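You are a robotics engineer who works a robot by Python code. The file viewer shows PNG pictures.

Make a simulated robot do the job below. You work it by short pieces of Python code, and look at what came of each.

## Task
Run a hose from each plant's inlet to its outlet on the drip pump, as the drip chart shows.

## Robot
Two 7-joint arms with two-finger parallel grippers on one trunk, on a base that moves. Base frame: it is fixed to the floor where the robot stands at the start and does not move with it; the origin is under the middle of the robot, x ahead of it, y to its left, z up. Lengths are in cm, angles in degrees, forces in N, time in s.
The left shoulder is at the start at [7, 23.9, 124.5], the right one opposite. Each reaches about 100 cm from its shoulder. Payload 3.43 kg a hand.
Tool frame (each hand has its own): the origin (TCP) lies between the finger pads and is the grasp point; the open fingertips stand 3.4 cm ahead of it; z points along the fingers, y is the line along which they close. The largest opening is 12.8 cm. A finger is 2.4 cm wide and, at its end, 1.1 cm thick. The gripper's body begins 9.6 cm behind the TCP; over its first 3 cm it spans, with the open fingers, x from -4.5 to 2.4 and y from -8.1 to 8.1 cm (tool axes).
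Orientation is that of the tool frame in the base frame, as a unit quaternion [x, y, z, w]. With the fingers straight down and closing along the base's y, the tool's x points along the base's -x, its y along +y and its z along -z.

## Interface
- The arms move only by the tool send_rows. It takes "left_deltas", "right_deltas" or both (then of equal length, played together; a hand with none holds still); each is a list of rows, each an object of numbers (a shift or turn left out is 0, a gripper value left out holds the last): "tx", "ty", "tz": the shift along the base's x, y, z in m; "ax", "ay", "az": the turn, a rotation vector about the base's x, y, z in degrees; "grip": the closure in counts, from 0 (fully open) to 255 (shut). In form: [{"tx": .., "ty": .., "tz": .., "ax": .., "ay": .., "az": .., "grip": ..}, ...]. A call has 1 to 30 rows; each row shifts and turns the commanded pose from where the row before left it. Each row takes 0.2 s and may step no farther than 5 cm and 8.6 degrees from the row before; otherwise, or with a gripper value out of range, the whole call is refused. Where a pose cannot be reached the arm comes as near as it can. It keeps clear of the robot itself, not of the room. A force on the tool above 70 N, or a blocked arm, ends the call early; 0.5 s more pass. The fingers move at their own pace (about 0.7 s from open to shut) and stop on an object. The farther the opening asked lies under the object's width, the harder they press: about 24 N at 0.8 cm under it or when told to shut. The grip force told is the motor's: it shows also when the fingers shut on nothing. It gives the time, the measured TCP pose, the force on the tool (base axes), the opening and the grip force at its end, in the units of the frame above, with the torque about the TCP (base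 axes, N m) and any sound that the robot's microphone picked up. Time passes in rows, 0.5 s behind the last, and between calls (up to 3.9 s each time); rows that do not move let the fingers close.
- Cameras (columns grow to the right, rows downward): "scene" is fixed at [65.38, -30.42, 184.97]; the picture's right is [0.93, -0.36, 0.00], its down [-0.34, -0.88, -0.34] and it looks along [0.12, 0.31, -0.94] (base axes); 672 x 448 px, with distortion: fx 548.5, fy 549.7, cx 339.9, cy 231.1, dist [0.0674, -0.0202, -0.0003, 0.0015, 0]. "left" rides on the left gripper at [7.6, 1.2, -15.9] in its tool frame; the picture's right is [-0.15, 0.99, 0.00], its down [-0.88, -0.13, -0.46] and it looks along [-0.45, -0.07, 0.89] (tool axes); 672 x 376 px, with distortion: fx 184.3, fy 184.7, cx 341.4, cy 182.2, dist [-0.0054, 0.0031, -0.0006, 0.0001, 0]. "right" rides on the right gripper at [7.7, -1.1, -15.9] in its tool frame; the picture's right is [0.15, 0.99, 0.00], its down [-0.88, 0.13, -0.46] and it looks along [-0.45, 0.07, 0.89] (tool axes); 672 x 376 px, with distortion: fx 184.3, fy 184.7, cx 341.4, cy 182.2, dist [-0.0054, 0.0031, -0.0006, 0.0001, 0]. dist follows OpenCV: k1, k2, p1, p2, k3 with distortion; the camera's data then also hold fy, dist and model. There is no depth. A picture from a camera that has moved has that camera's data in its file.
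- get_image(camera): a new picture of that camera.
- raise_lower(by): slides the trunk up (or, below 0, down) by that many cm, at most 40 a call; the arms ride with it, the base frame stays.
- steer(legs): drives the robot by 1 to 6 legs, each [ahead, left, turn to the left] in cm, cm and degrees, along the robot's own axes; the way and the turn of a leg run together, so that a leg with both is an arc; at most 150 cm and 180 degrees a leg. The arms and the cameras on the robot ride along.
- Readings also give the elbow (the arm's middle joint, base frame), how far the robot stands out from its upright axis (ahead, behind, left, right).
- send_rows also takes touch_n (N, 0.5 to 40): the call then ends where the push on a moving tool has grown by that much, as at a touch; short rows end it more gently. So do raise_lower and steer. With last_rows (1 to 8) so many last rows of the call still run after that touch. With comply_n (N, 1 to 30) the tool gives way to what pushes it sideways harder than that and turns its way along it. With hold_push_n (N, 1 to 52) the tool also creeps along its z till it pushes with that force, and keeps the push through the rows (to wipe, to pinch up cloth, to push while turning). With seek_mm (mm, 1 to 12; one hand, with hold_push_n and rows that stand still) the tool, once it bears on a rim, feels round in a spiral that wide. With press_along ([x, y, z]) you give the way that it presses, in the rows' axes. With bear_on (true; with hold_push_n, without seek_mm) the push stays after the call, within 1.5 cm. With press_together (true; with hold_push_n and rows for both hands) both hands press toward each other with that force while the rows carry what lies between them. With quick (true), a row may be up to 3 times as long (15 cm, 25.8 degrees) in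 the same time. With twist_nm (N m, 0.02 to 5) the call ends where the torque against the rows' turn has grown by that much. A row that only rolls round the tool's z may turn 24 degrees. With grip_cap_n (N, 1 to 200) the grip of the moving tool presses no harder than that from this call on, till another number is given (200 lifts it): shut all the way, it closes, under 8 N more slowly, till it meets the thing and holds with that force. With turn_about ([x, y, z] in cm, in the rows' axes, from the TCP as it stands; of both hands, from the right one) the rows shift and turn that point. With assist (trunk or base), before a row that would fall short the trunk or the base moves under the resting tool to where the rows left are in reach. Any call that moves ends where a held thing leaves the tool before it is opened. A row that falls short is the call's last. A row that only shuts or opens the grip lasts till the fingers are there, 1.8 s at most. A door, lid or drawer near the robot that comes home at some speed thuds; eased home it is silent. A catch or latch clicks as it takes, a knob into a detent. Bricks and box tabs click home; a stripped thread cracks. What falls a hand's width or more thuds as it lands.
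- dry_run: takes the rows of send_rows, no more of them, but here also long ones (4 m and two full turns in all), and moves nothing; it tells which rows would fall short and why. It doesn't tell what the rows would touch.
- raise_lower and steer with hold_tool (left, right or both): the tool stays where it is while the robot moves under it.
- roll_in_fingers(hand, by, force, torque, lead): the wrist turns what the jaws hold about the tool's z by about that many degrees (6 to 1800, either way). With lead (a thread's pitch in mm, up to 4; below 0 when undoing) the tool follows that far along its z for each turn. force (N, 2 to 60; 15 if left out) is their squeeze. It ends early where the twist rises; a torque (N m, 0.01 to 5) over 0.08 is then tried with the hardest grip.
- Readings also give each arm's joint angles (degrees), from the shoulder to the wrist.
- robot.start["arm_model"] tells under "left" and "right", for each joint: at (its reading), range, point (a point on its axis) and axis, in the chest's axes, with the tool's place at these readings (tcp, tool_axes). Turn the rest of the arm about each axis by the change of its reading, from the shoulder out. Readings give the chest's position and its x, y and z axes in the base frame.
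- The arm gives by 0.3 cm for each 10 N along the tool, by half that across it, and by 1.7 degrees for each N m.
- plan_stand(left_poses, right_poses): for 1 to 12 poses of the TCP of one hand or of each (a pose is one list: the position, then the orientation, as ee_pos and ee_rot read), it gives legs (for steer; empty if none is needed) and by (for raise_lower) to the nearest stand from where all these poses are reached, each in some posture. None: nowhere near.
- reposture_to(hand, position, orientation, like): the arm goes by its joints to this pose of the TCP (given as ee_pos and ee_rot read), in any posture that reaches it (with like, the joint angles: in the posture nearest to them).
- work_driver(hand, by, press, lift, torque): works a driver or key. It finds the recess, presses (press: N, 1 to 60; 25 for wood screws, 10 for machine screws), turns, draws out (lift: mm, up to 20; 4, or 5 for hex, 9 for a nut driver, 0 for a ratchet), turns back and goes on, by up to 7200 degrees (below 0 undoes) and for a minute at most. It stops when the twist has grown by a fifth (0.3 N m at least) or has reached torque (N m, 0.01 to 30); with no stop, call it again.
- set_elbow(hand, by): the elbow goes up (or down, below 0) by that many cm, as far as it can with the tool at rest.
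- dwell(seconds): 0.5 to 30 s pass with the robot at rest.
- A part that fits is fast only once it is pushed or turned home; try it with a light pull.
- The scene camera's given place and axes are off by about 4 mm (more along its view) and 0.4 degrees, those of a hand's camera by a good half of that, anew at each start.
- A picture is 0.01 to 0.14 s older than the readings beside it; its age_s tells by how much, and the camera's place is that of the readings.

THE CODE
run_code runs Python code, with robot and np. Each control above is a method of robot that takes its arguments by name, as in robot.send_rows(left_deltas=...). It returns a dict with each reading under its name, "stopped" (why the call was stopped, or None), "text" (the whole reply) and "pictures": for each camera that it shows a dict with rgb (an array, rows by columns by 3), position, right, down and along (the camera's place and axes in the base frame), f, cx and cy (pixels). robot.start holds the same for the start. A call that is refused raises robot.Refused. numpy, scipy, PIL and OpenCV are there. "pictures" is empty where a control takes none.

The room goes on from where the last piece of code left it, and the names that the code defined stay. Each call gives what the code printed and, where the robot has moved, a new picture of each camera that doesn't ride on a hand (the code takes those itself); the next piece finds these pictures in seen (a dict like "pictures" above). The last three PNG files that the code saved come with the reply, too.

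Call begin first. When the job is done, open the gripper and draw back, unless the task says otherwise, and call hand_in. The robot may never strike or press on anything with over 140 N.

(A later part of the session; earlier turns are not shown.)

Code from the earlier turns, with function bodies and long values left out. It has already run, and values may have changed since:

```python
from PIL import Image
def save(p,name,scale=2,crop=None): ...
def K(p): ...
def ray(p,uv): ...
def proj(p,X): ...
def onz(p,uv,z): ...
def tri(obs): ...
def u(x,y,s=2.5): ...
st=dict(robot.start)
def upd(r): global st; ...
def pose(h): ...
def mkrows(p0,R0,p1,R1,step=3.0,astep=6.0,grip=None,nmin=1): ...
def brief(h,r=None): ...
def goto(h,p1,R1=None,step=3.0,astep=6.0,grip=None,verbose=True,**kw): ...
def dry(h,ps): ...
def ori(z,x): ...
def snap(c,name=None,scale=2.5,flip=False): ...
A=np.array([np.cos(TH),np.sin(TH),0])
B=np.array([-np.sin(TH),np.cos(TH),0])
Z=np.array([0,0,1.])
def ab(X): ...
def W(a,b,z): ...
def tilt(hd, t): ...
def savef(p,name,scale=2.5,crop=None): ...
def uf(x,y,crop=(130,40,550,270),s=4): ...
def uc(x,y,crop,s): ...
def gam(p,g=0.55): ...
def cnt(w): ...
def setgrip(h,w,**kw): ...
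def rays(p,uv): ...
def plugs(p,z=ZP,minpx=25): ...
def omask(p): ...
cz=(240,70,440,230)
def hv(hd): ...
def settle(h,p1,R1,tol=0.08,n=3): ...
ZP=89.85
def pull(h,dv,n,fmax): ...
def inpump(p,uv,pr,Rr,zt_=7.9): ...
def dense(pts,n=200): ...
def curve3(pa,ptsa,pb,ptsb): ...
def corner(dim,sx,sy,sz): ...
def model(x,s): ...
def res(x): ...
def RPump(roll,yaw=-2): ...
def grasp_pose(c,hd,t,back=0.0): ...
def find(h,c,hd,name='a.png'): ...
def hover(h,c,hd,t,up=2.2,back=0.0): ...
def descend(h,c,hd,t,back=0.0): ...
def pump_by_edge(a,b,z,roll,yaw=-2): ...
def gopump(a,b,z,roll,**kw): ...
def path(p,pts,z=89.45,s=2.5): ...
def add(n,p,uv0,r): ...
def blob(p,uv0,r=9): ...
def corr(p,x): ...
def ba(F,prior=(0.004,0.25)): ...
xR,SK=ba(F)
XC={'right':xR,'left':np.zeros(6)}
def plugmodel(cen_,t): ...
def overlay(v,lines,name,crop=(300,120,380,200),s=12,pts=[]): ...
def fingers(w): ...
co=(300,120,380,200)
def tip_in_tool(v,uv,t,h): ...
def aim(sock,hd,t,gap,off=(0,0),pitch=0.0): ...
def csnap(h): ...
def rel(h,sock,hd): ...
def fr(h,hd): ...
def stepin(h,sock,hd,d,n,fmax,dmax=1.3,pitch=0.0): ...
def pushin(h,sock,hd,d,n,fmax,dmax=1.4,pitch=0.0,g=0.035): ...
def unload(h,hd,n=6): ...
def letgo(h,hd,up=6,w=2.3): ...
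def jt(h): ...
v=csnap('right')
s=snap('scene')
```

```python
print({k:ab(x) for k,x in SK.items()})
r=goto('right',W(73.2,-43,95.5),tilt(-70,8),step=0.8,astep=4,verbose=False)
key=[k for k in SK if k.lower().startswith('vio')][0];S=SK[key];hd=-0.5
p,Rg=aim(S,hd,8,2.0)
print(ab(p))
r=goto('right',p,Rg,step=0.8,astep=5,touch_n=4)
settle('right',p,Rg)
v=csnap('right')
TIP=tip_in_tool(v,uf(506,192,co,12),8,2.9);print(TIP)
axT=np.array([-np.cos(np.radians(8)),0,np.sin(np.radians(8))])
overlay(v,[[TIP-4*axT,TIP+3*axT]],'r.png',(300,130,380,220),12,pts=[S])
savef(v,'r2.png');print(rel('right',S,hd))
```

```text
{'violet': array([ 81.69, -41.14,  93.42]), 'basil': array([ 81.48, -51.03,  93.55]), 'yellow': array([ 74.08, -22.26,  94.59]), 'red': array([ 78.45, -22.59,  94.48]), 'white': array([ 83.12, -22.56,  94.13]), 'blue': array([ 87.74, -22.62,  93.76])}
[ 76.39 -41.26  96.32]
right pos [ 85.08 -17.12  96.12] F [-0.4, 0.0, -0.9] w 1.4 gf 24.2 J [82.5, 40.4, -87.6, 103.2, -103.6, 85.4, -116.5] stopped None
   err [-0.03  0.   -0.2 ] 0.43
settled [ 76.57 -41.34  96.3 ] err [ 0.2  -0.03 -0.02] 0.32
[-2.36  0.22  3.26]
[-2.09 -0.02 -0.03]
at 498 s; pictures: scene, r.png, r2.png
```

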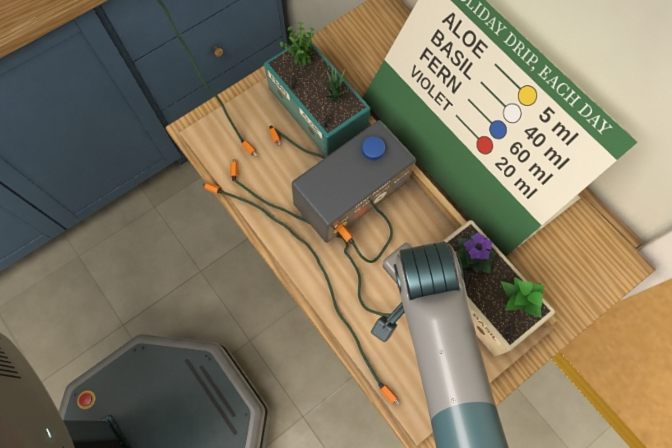

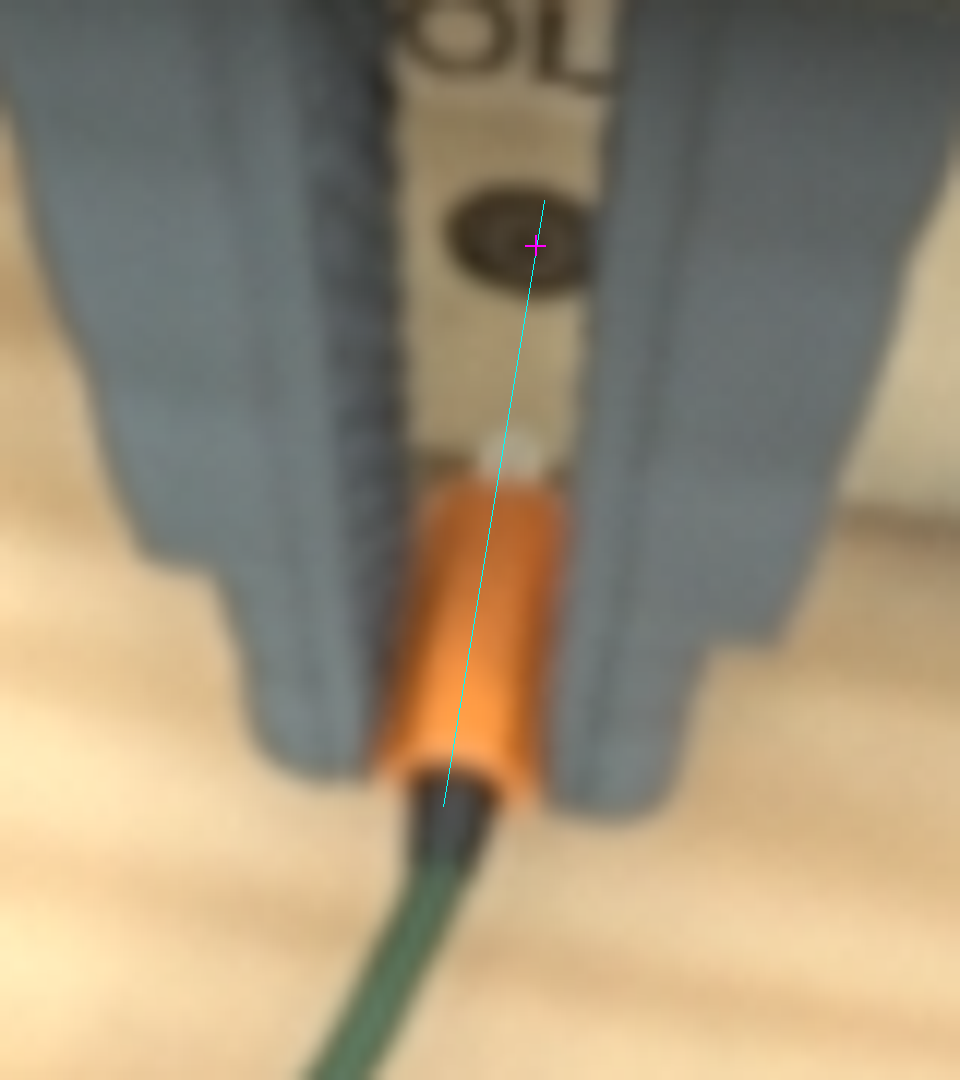

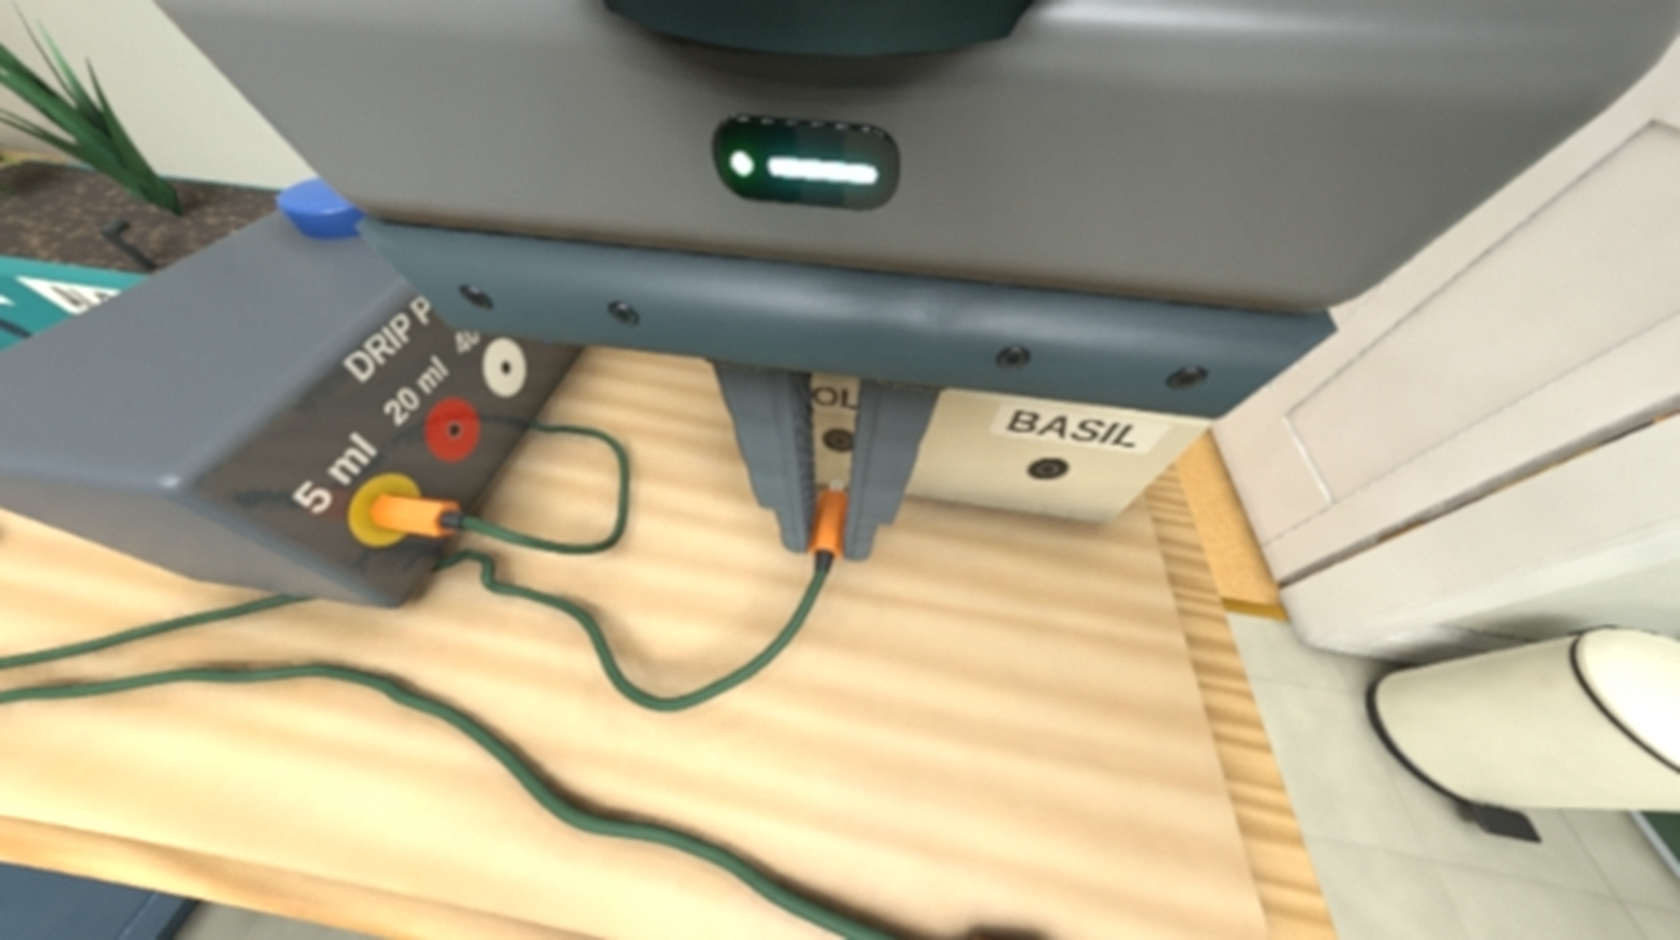

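```python
print(XC)
from scipy.spatial.transform import Rotation as Rot
for i in range(4):
    r=upd(robot.get_image(camera='right'));q=r['pictures']['right'];p,Rr=pose('right')
    print(ab(p),Rr.inv().apply(np.array(q['position'])-p),Rr.inv().apply(q['along']),q['position'],q['along'])
    upd(robot.send_rows(right_deltas=[{}]))
print(r['text'])
```

```text
{'right': array([ 0.  ,  0.  , -0.  ,  0.21,  0.22,  0.43]), 'left': array([0., 0., 0., 0., 0., 0.])}
[ 76.57 -41.34  96.3 ] [  7.77  -1.1  -16.  ] [-0.45  0.07  0.89] [ 76.18 -21.05 111.1 ] [ 0.52  0.23 -0.82]
[ 76.58 -41.35  96.29] [  7.78  -1.09 -16.  ] [-0.45  0.07  0.89] [ 76.18 -21.04 111.09] [ 0.52  0.23 -0.82]
[ 76.58 -41.35  96.29] [  7.78  -1.09 -16.  ] [-0.45  0.07  0.89] [ 76.18 -21.04 111.09] [ 0.52  0.23 -0.82]
[ 76.58 -41.35  96.29] [  7.78  -1.09 -16.  ] [-0.45  0.07  0.89] [ 76.18 -21.04 111.09] [ 0.52  0.23 -0.82]
taken
at 499 s; pictures: scene
```

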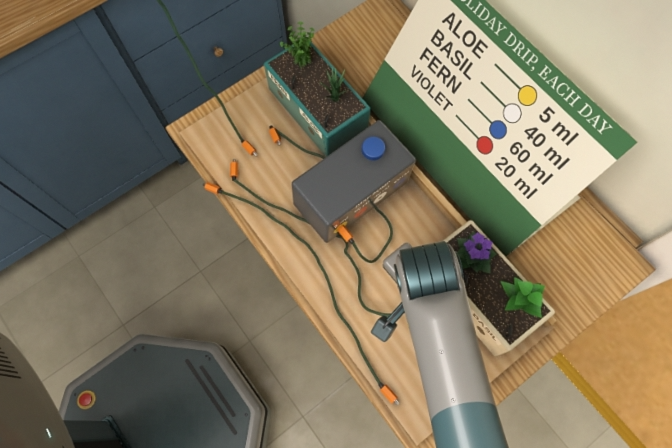

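```python
np.set_printoptions(precision=3,suppress=True)
for i in range(6):
    r=upd(robot.send_rows(right_deltas=[{'tx':A[0]*.002,'ty':A[1]*.002},{}]))
    q=robot.get_image(camera='right')['pictures']['right'];p,Rr=pose('right')
    M=np.stack([q['right'],q['down'],q['along']],1)
    print(ab(p),ab(np.array(q['position'])),ab(np.array(q['position'])+20*np.array(q['along'])),Rr.inv().apply(np.array(q['position'])-p),Rr.inv().apply(q['along']),Rr.inv().apply(q['right']))
v=csnap('right')
overlay(v,[[TIP-4*axT,TIP+3*axT]],'r.png',(300,130,380,220),12,pts=[S])
```

```text
[ 76.617 -41.253  96.33 ] [ 66.831 -42.34  111.15 ] [ 78.147 -41.021  94.712] [  7.686  -1.13  -16.006] [-0.449  0.069  0.891] [ 0.149  0.989 -0.001]
[ 76.685 -41.096  96.34 ] [ 67.034 -42.36  111.25 ] [ 78.343 -41.059  94.804] [  7.541  -1.307 -16.077] [-0.449  0.068  0.891] [ 0.147  0.989 -0.001]
[ 77.061 -41.201  96.17 ] [ 67.27  -42.306 111.09 ] [ 78.585 -40.998  94.65 ] [  7.71   -1.145 -16.091] [-0.451  0.068  0.89 ] [ 0.147  0.989 -0.001]
[ 77.293 -41.125  96.26 ] [ 67.434 -42.388 111.16 ] [ 78.732 -41.086  94.708] [  7.778  -1.254 -16.086] [-0.45   0.065  0.891] [0.144 0.989 0.001]
[ 77.452 -41.017  96.26 ] [ 67.625 -42.206 111.11 ] [ 78.934 -40.897  94.666] [  7.753  -1.18  -16.031] [-0.45   0.065  0.89 ] [0.145 0.989 0.001]
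[ 77.567 -41.324  96.32 ] [ 67.76  -42.278 111.07 ] [ 79.083 -40.951  94.638] [  7.748  -0.946 -15.929] [-0.451  0.066  0.89 ] [0.146 0.989 0.001]
at 503 s; pictures: scene, r.png
```

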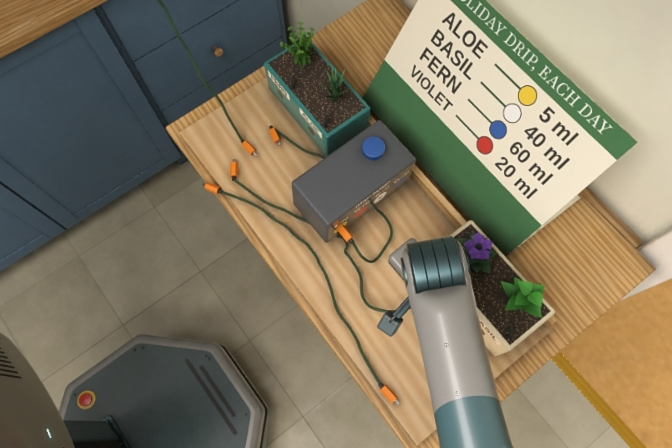

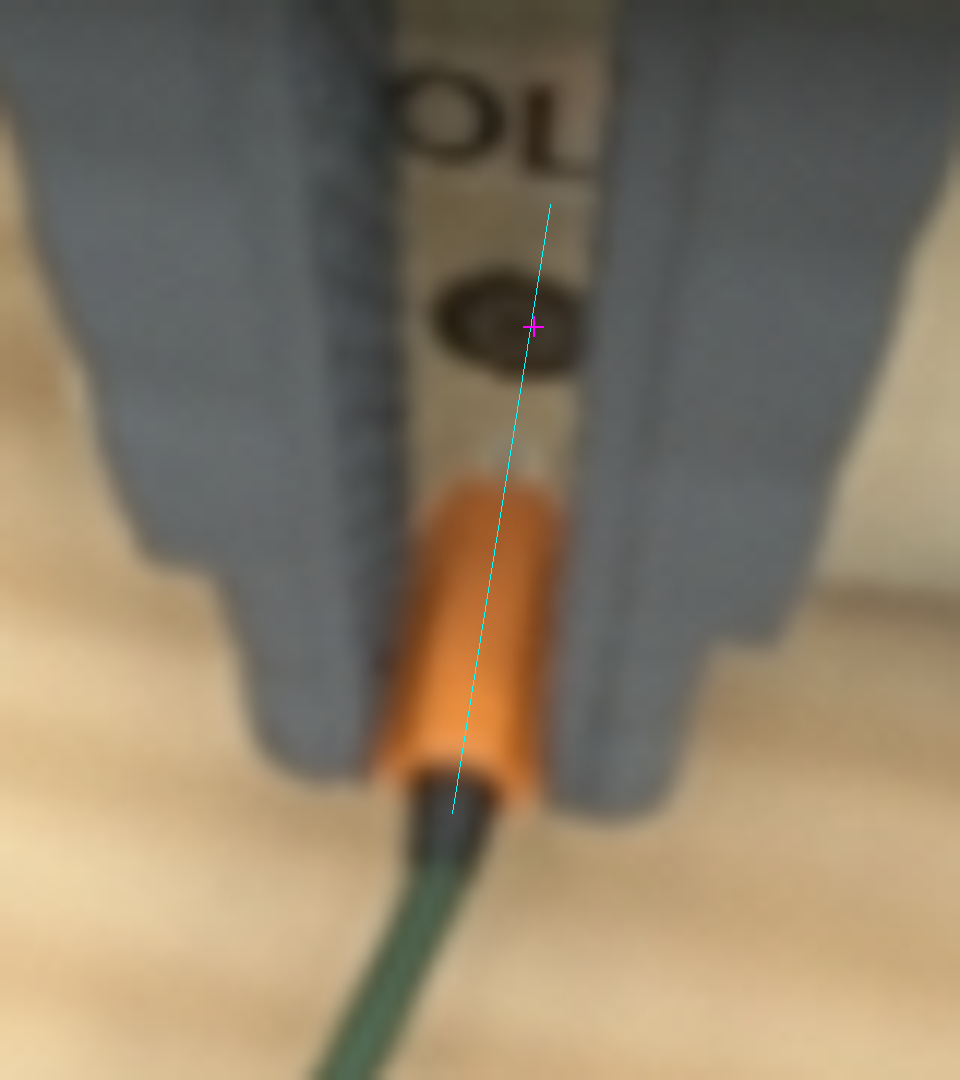

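```python
np.set_printoptions(precision=2,suppress=True)
def mount(h):
    sg=1 if h=='right' else -1
    al=np.array([-0.450,0.067*sg,0.8905]);al/=np.linalg.norm(al)
    rt=np.array([0.1465*sg,0.989,0.0]);rt-=al*(rt@al);rt/=np.linalg.norm(rt)
    pos=np.array([7.71,-1.15,-15.98]) if h=='right' else np.array([7.65,1.17,-15.93])
    return dict(position=pos,right=rt,down=np.cross(al,rt),along=al)
def tsnap(h):
    v=csnap(h);q=dict(v);q.update(mount(h));q=corr(q,XC[h]);q['pose']=(np.zeros(3),Rot.identity());q['world']=v;return q
vt=tsnap('right')
TIP=tip_in_tool(vt,uf(507,192,co,12),8,2.9);print(TIP)
cq=(300,130,380,220)
H=tip_in_tool(vt,uf(512,325,cq,12),8,2.9);print('hole in tool',H,'ahead',(H-TIP)@axT,'tool y',(H-TIP)[1])
m=0.14*B;upd(robot.send_rows(right_deltas=[{'tx':m[0]/100,'ty':m[1]/100},{}]))
stepin('right',S,hd,0.15,12,3.0,dmax=0.9)
vt=tsnap('right');overlay(vt,[[TIP-4*axT,TIP+3*axT]],'r.png',cq,12)
```

```text
[-2.45  0.1   3.27]
hole in tool [-3.74  0.23  3.45] ahead 1.3061799603032833 tool y 0.12527805480335796
depth,left,up [-0.82  0.06  0.02] F [-0.64  1.02  0.1 ] [] 
depth,left,up [-0.74  0.09  0.03] F [ 0.34  0.11 -0.5 ] [] 
depth,left,up [-0.48  0.25 -0.16] F [ 0.46 -0.55  0.2 ] [] 
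depth,left,up [-0.47  0.07 -0.15] F [0.11 0.38 1.  ] [] 
depth,left,up [-0.17  0.1  -0.05] F [ 0.03 -0.95  1.3 ] [] 
depth,left,up [ 0.    0.17 -0.08] F [-0.49 -0.59  0.5 ] [] 
depth,left,up [ 0.06  0.26 -0.08] F [ 0.3 -0.4  0.2] [] 
depth,left,up [ 0.26  0.09 -0.13] F [-0.26  0.18  0.  ] [] 
depth,left,up [ 0.37  0.21 -0.09] F [-0.59 -0.24  0.7 ] [] 
depth,left,up [ 0.42  0.17 -0.01] F [-2.64  1.3   1.6 ] [] 
depth,left,up [ 0.51  0.3  -0.01] F [-3.15  0.62  0.5 ] []
at 511 s; pictures: scene, r.png
```

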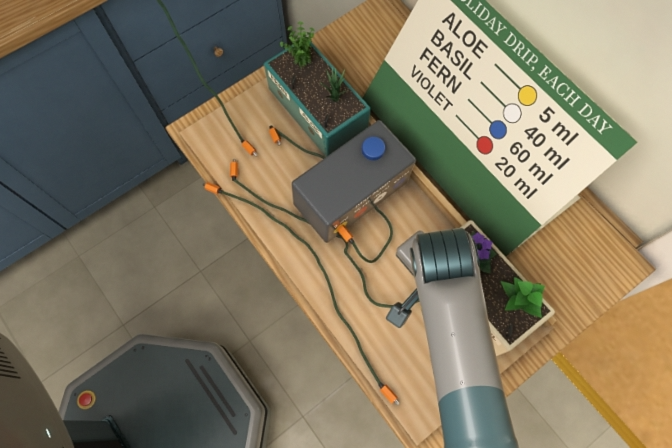

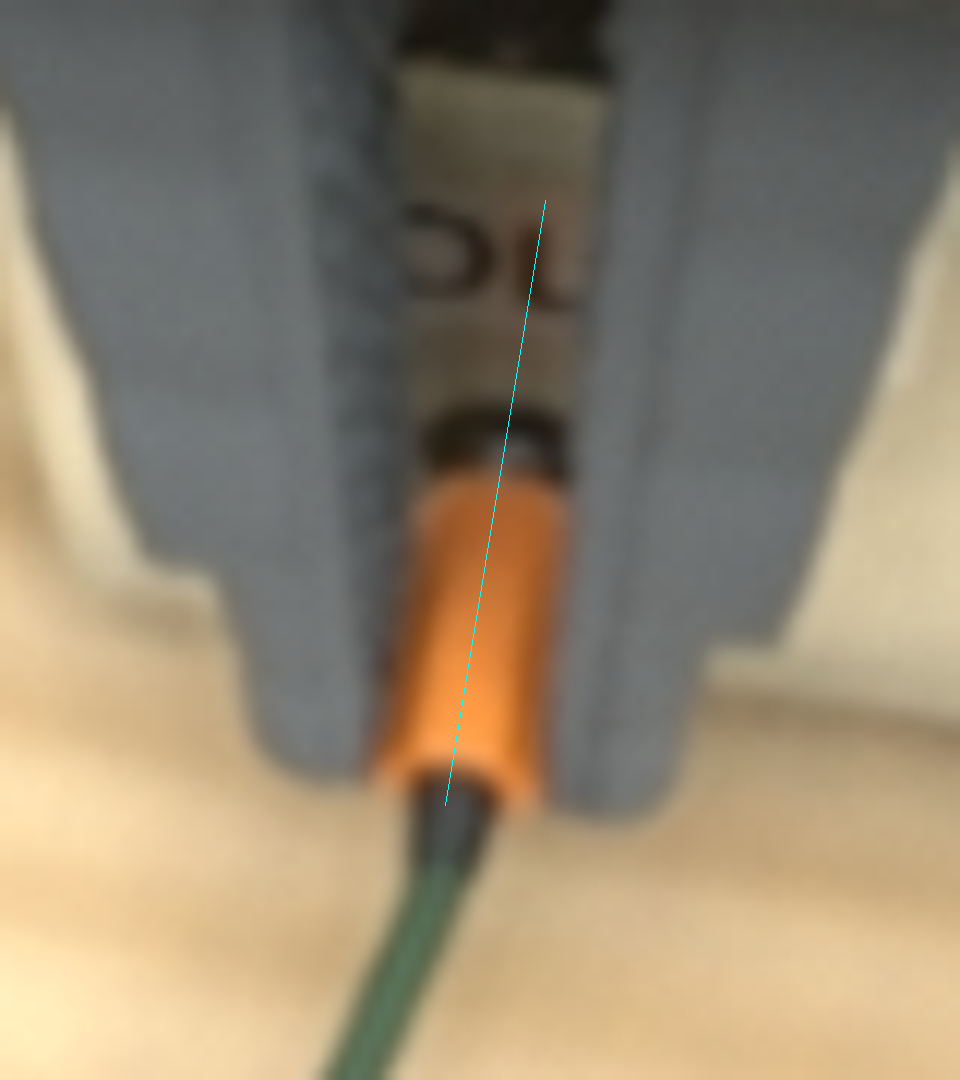

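```python
def pushsnap(h,sock,hd,d=0.12,n=16,fmax=14,dmax=1.7,pitch=0.0,g=0.035):
    ax=hv(hd)*np.cos(np.radians(pitch))+Z*np.sin(np.radians(pitch))
    for i in range(n):
        f=fr(h,hd);db=lambda x:np.sign(x)*max(0,abs(x)-0.7)
        m=ax*d+np.clip(g*db(f[1]),-.08,.08)*hv(hd+90)+np.clip(g*db(f[2]),-.08,.08)*Z
        r=upd(robot.send_rows(**{h+'_deltas':[{'tx':m[0]/100,'ty':m[1]/100,'tz':m[2]/100},{},{},{}]}))
        snd=[l for l in r['text'].split('\n') if 'sound' in l.lower() or 'click' in l.lower() or 'heard' in l.lower()]
        print('depth,left,up',rel(h,sock,hd),'F',fr(h,hd),snd,r['stopped'] or '')
        if snd or -fr(h,hd)[0]>fmax or rel(h,sock,hd)[0]>dmax or r['stopped']: break
    return snd
pushsnap('right',S,hd)
vt=tsnap('right');overlay(vt,[[TIP-4*axT,TIP+3*axT]],'r.png',cq,12)
```

```text
depth,left,up [ 0.65  0.11 -0.12] F [-4.02  0.88  0.6 ] [] 
depth,left,up [ 0.72  0.17 -0.07] F [-5.85  0.69  1.5 ] [] 
depth,left,up [ 0.74  0.17 -0.08] F [-5.9  0.5  0.7] [] 
depth,left,up [ 0.75  0.17 -0.01] F [-8.34  2.47  1.1 ] [] 
depth,left,up [ 0.79  0.18 -0.01] F [-8.03  1.75  0.3 ] [] 
depth,left,up [ 0.92  0.15 -0.04] F [-9.01  0.58  1.3 ] [] 
depth,left,up [ 1.25  0.16 -0.02] F [-6.64 -0.22  1.1 ] ['heard: snap']
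at 517 s; pictures: scene, r.png
```

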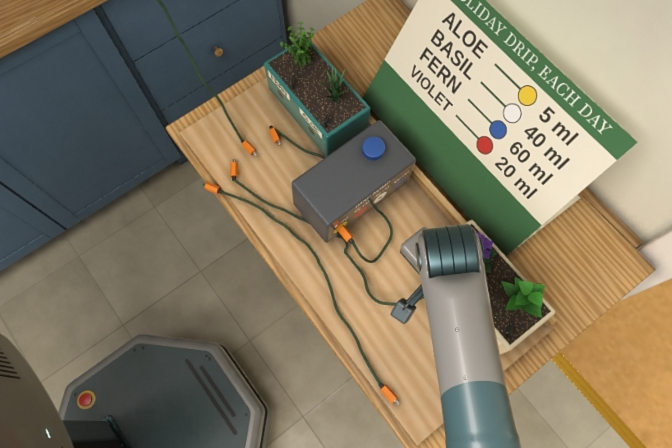

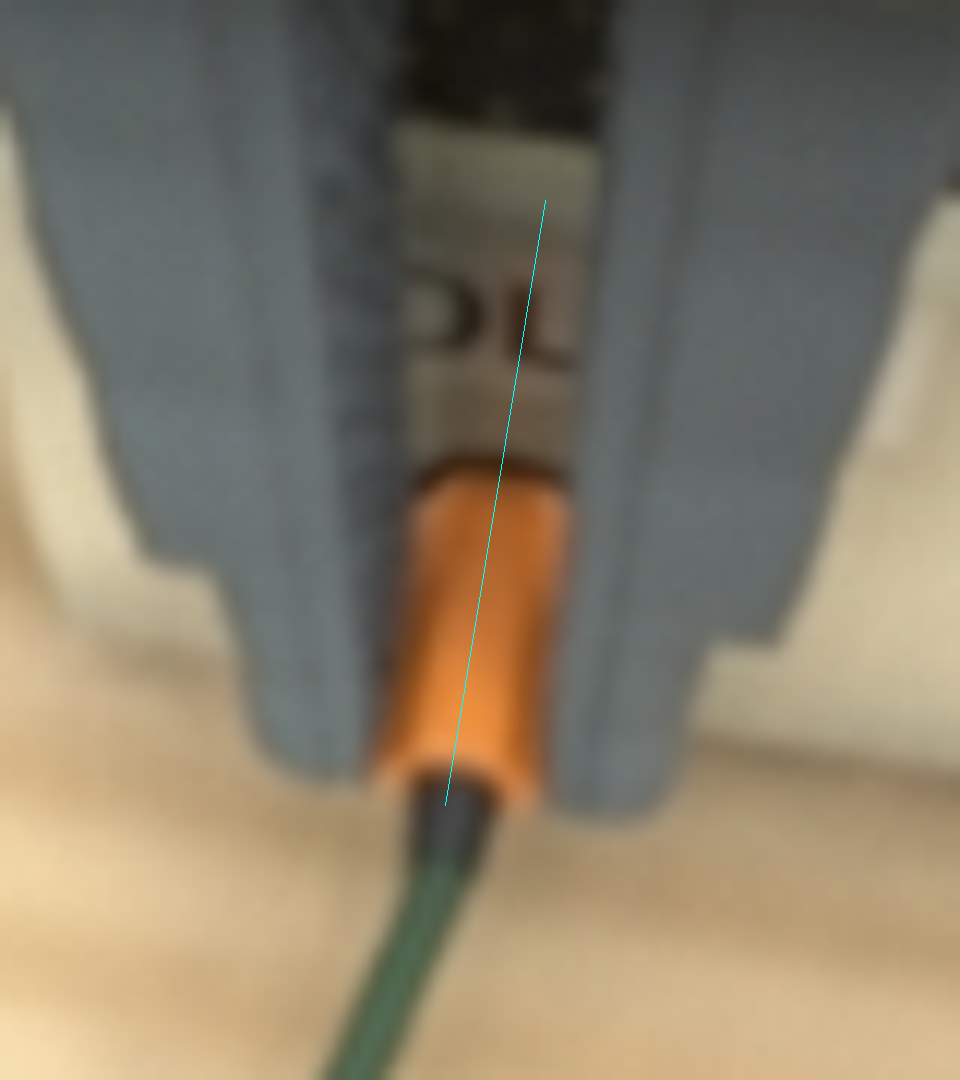

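```python
pushsnap('right',S,hd,d=0.1,n=3,fmax=9)
def tug(h,sock,hd,f=2.0):
    for i in range(9):
        m=-0.08*hv(hd);r=upd(robot.send_rows(**{h+'_deltas':[{'tx':m[0]/100,'ty':m[1]/100},{},{},{}]}))
        ff=np.array(r.get(h+'_mean force',r[h+'_force']))@hv(hd)
        snd=[l for l in r['text'].split('\n') if 'heard' in l.lower()]
        print('tug',rel(h,sock,hd),round(ff,2),snd)
        if ff>f: break
tug('right',S,hd)
vt=tsnap('right');overlay(vt,[[TIP-4*axT,TIP+3*axT]],'r0.png',cq,12)
letgo('right',hd,up=5)
v=csnap('right');savef(v,'r.png',4,(130,40,550,270))
```

```text
depth,left,up [ 1.36  0.15 -0.19] F [-7.34 -0.12 -0.1 ] [] 
depth,left,up [ 1.36  0.15 -0.19] F [-9.02  0.17  0.  ] [] 
tug [ 1.37  0.14 -0.2 ] -8.18 []
tug [ 1.37  0.14 -0.18] -6.56 []
tug [ 1.37  0.15 -0.19] -5.06 []
tug [ 1.37  0.15 -0.18] -0.56 []
tug [ 1.37  0.16 -0.18] 3.71 []
mean F [ 4.18 -1.08 -1.02]
mean F [ 2.48 -0.18 -0.34]
mean F [-3.26  0.47 -0.15]
mean F [-2.    0.12 -0.48]
mean F [-1.92  0.12 -0.61]
mean F [-1.89 -0.15 -0.87]
right pos [ 88.25 -15.87  96.4 ] F [-0.1, 0.3, 0.6] w 2.24 gf 0.1 J [82.7, 37.8, -86.9, 95.6, -102.4, 84.6, -121.9] stopped None
right pos [ 87.7  -16.12 101.2 ] F [-0.8, 0.3, 0.4] w 2.24 gf 0.1 J [86.4, 38.5, -85.1, 97.6, -99.1, 88.6, -121.2] stopped None
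   err [ 0.09 -0.03 -0.15] 0.0
at 534 s; pictures: scene, r0.png, r.png
```

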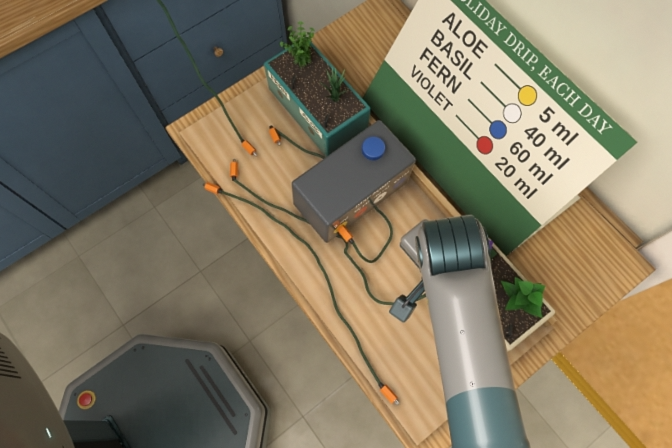

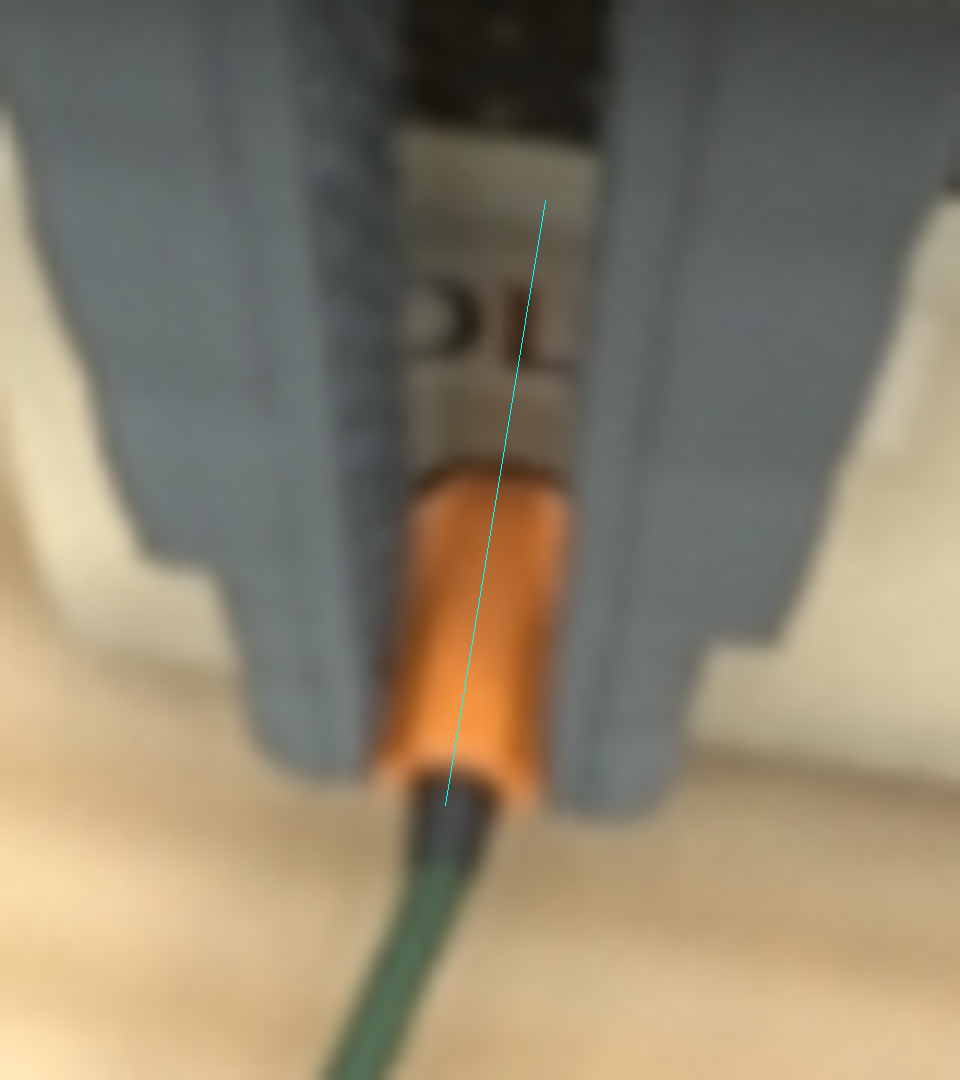

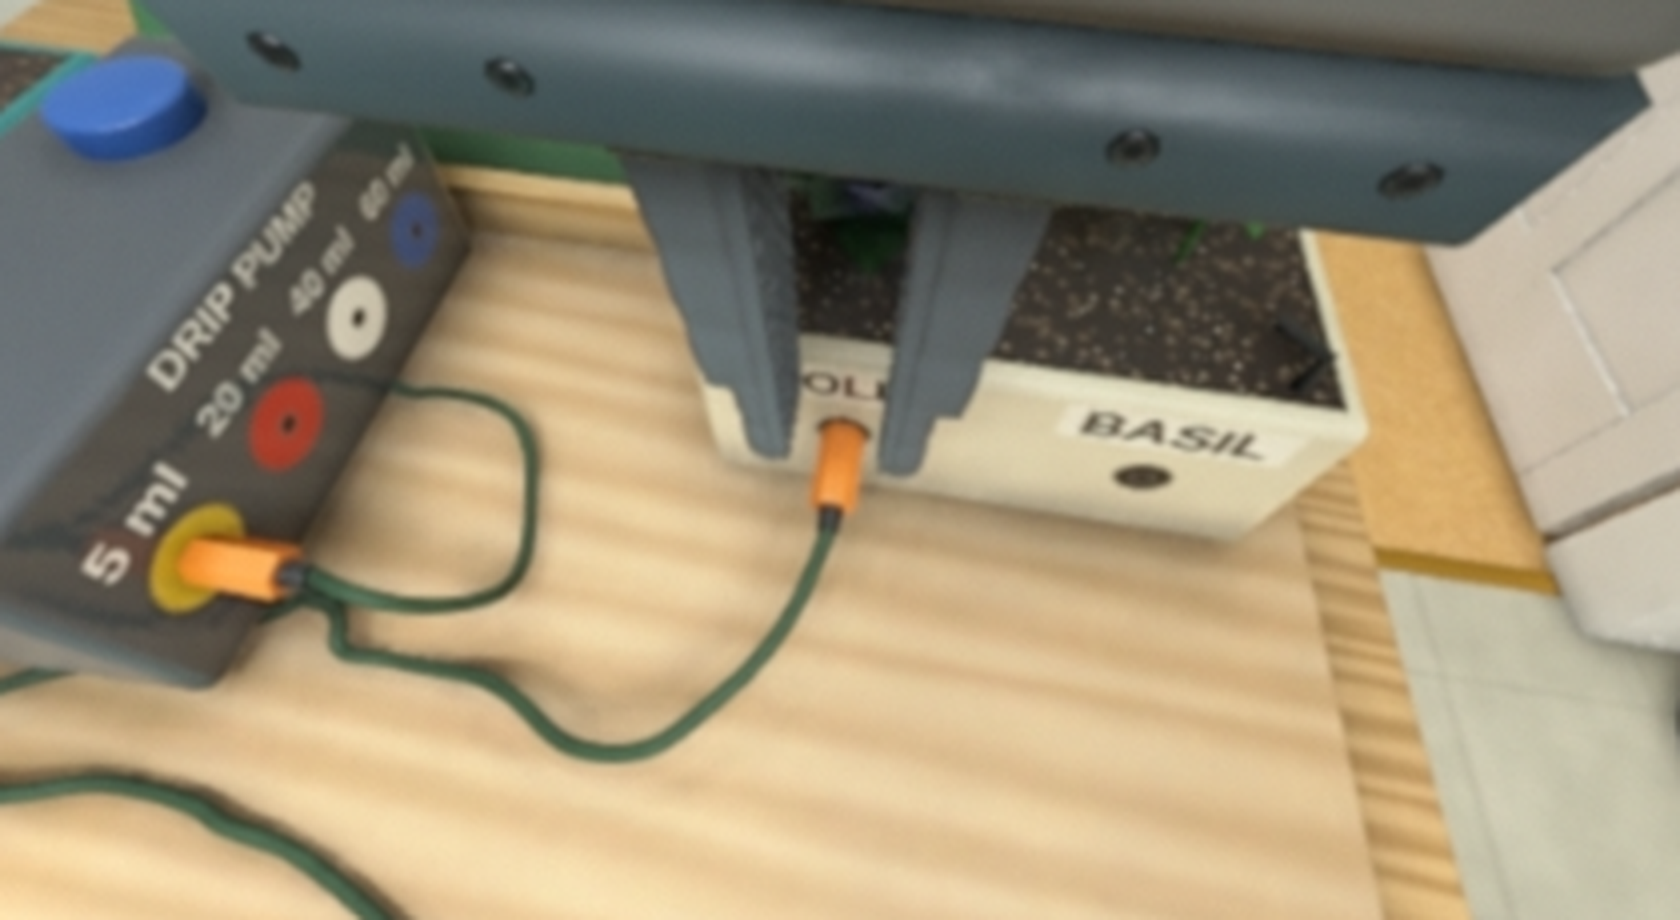

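```python
def cfind(h,c,hd,name='a.png'):
    p=csnap(h);ps=[q for q in plugs(p)];savef(p,name,6,cz)
    q=min(ps,key=lambda q:np.linalg.norm(q['c']-np.array(c)))
    a=q['ang']+180*np.round((hd-q['ang'])/180)
    print('->',q['c'],round(a,1));return q['c'],a
goto('right',W(70,-46,103),tilt(-40,8),step=2,astep=6,verbose=False)
hover('right',(63.6,-49.5),-89,8,up=2.5,back=0.25)
c,hd=cfind('right',(63.6,-49.5),-89);brief('right')
```

```text
settled [ 63.64 -48.88  95.23] err [ 0.06 -0.03 -0.03] 0.2
plug [ 85.06 -41.63] ang 177.7 L 4.41 W 1.75 n 726 [553.73 120.25]
plug [ 63.71 -49.7 ] ang 91.8 L 2.97 W 1.51 n 281 [339.88 156.02]
-> [ 63.71 -49.7 ] -88.2
right pos [ 75.15 -28.14  95.23] F [0.5, 0.1, -0.6] w 2.24 gf 0.1 J [77.4, 51.6, -84.3, 121.3, -102.0, 97.8, -22.5] stopped None
at 539 s; pictures: scene, a.png
```

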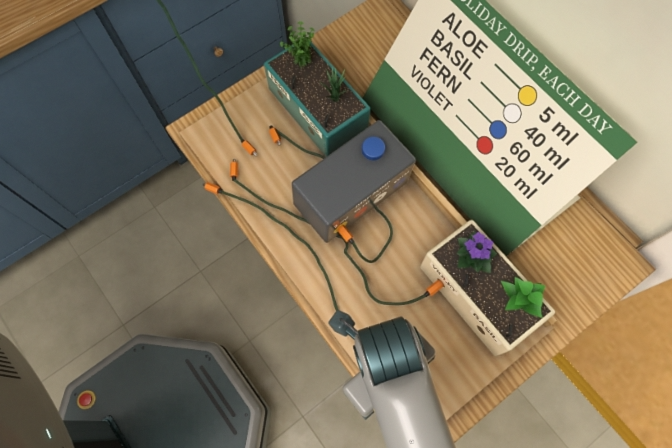

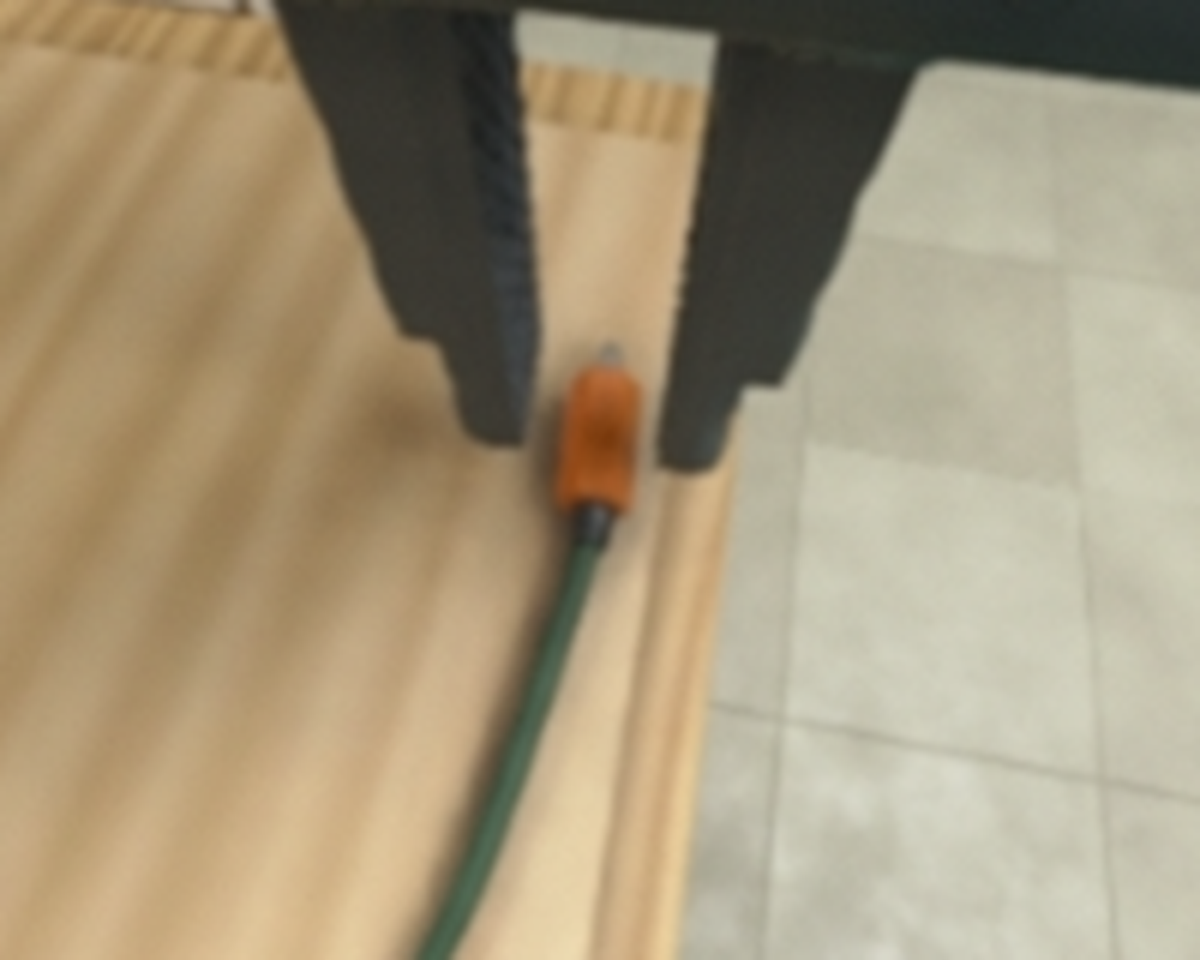

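```python
ok=descend('right',c,hd,8,back=0.3)
if ok:
    zg=pose('right')[0][2];print('h',zg-ZP)
    vt=tsnap('right');savef(vt,'r0.png',12,co)
    p,Rg=pose('right')
    goto('right',p+1.2*Z,Rg,step=0.4,touch_n=4,verbose=False)
    goto('right',W(66.5,-58,94),tilt(-80,8),step=0.5,touch_n=4)
    vt=tsnap('right');savef(vt,'r.png',12,co)
    snap('scene','s.png')
```

```text
settled [ 63.65 -49.11  94.44] err [ 0.   -0.12 -0.02] 0.38
touch dz -0.15 lateral [-0.04  0.04] stopped
right pos [ 75.22 -28.23  92.66] F [0.3, 0.1, -0.1] w 1.36 gf 24.2 J [74.9, 51.9, -85.2, 120.6, -105.0, 95.7, -23.6] stopped None
h 2.8100000000000023
right pos [ 80.66 -35.98  93.91] F [-0.1, 0.9, -1.1] w 1.36 gf 24.1 J [76.0, 60.4, -83.8, 113.9, -104.5, 92.7, -47.0] stopped None
   err [ 0.11  0.04 -0.09] 0.34
at 552 s; pictures: scene, r0.png, r.png, s.png
```

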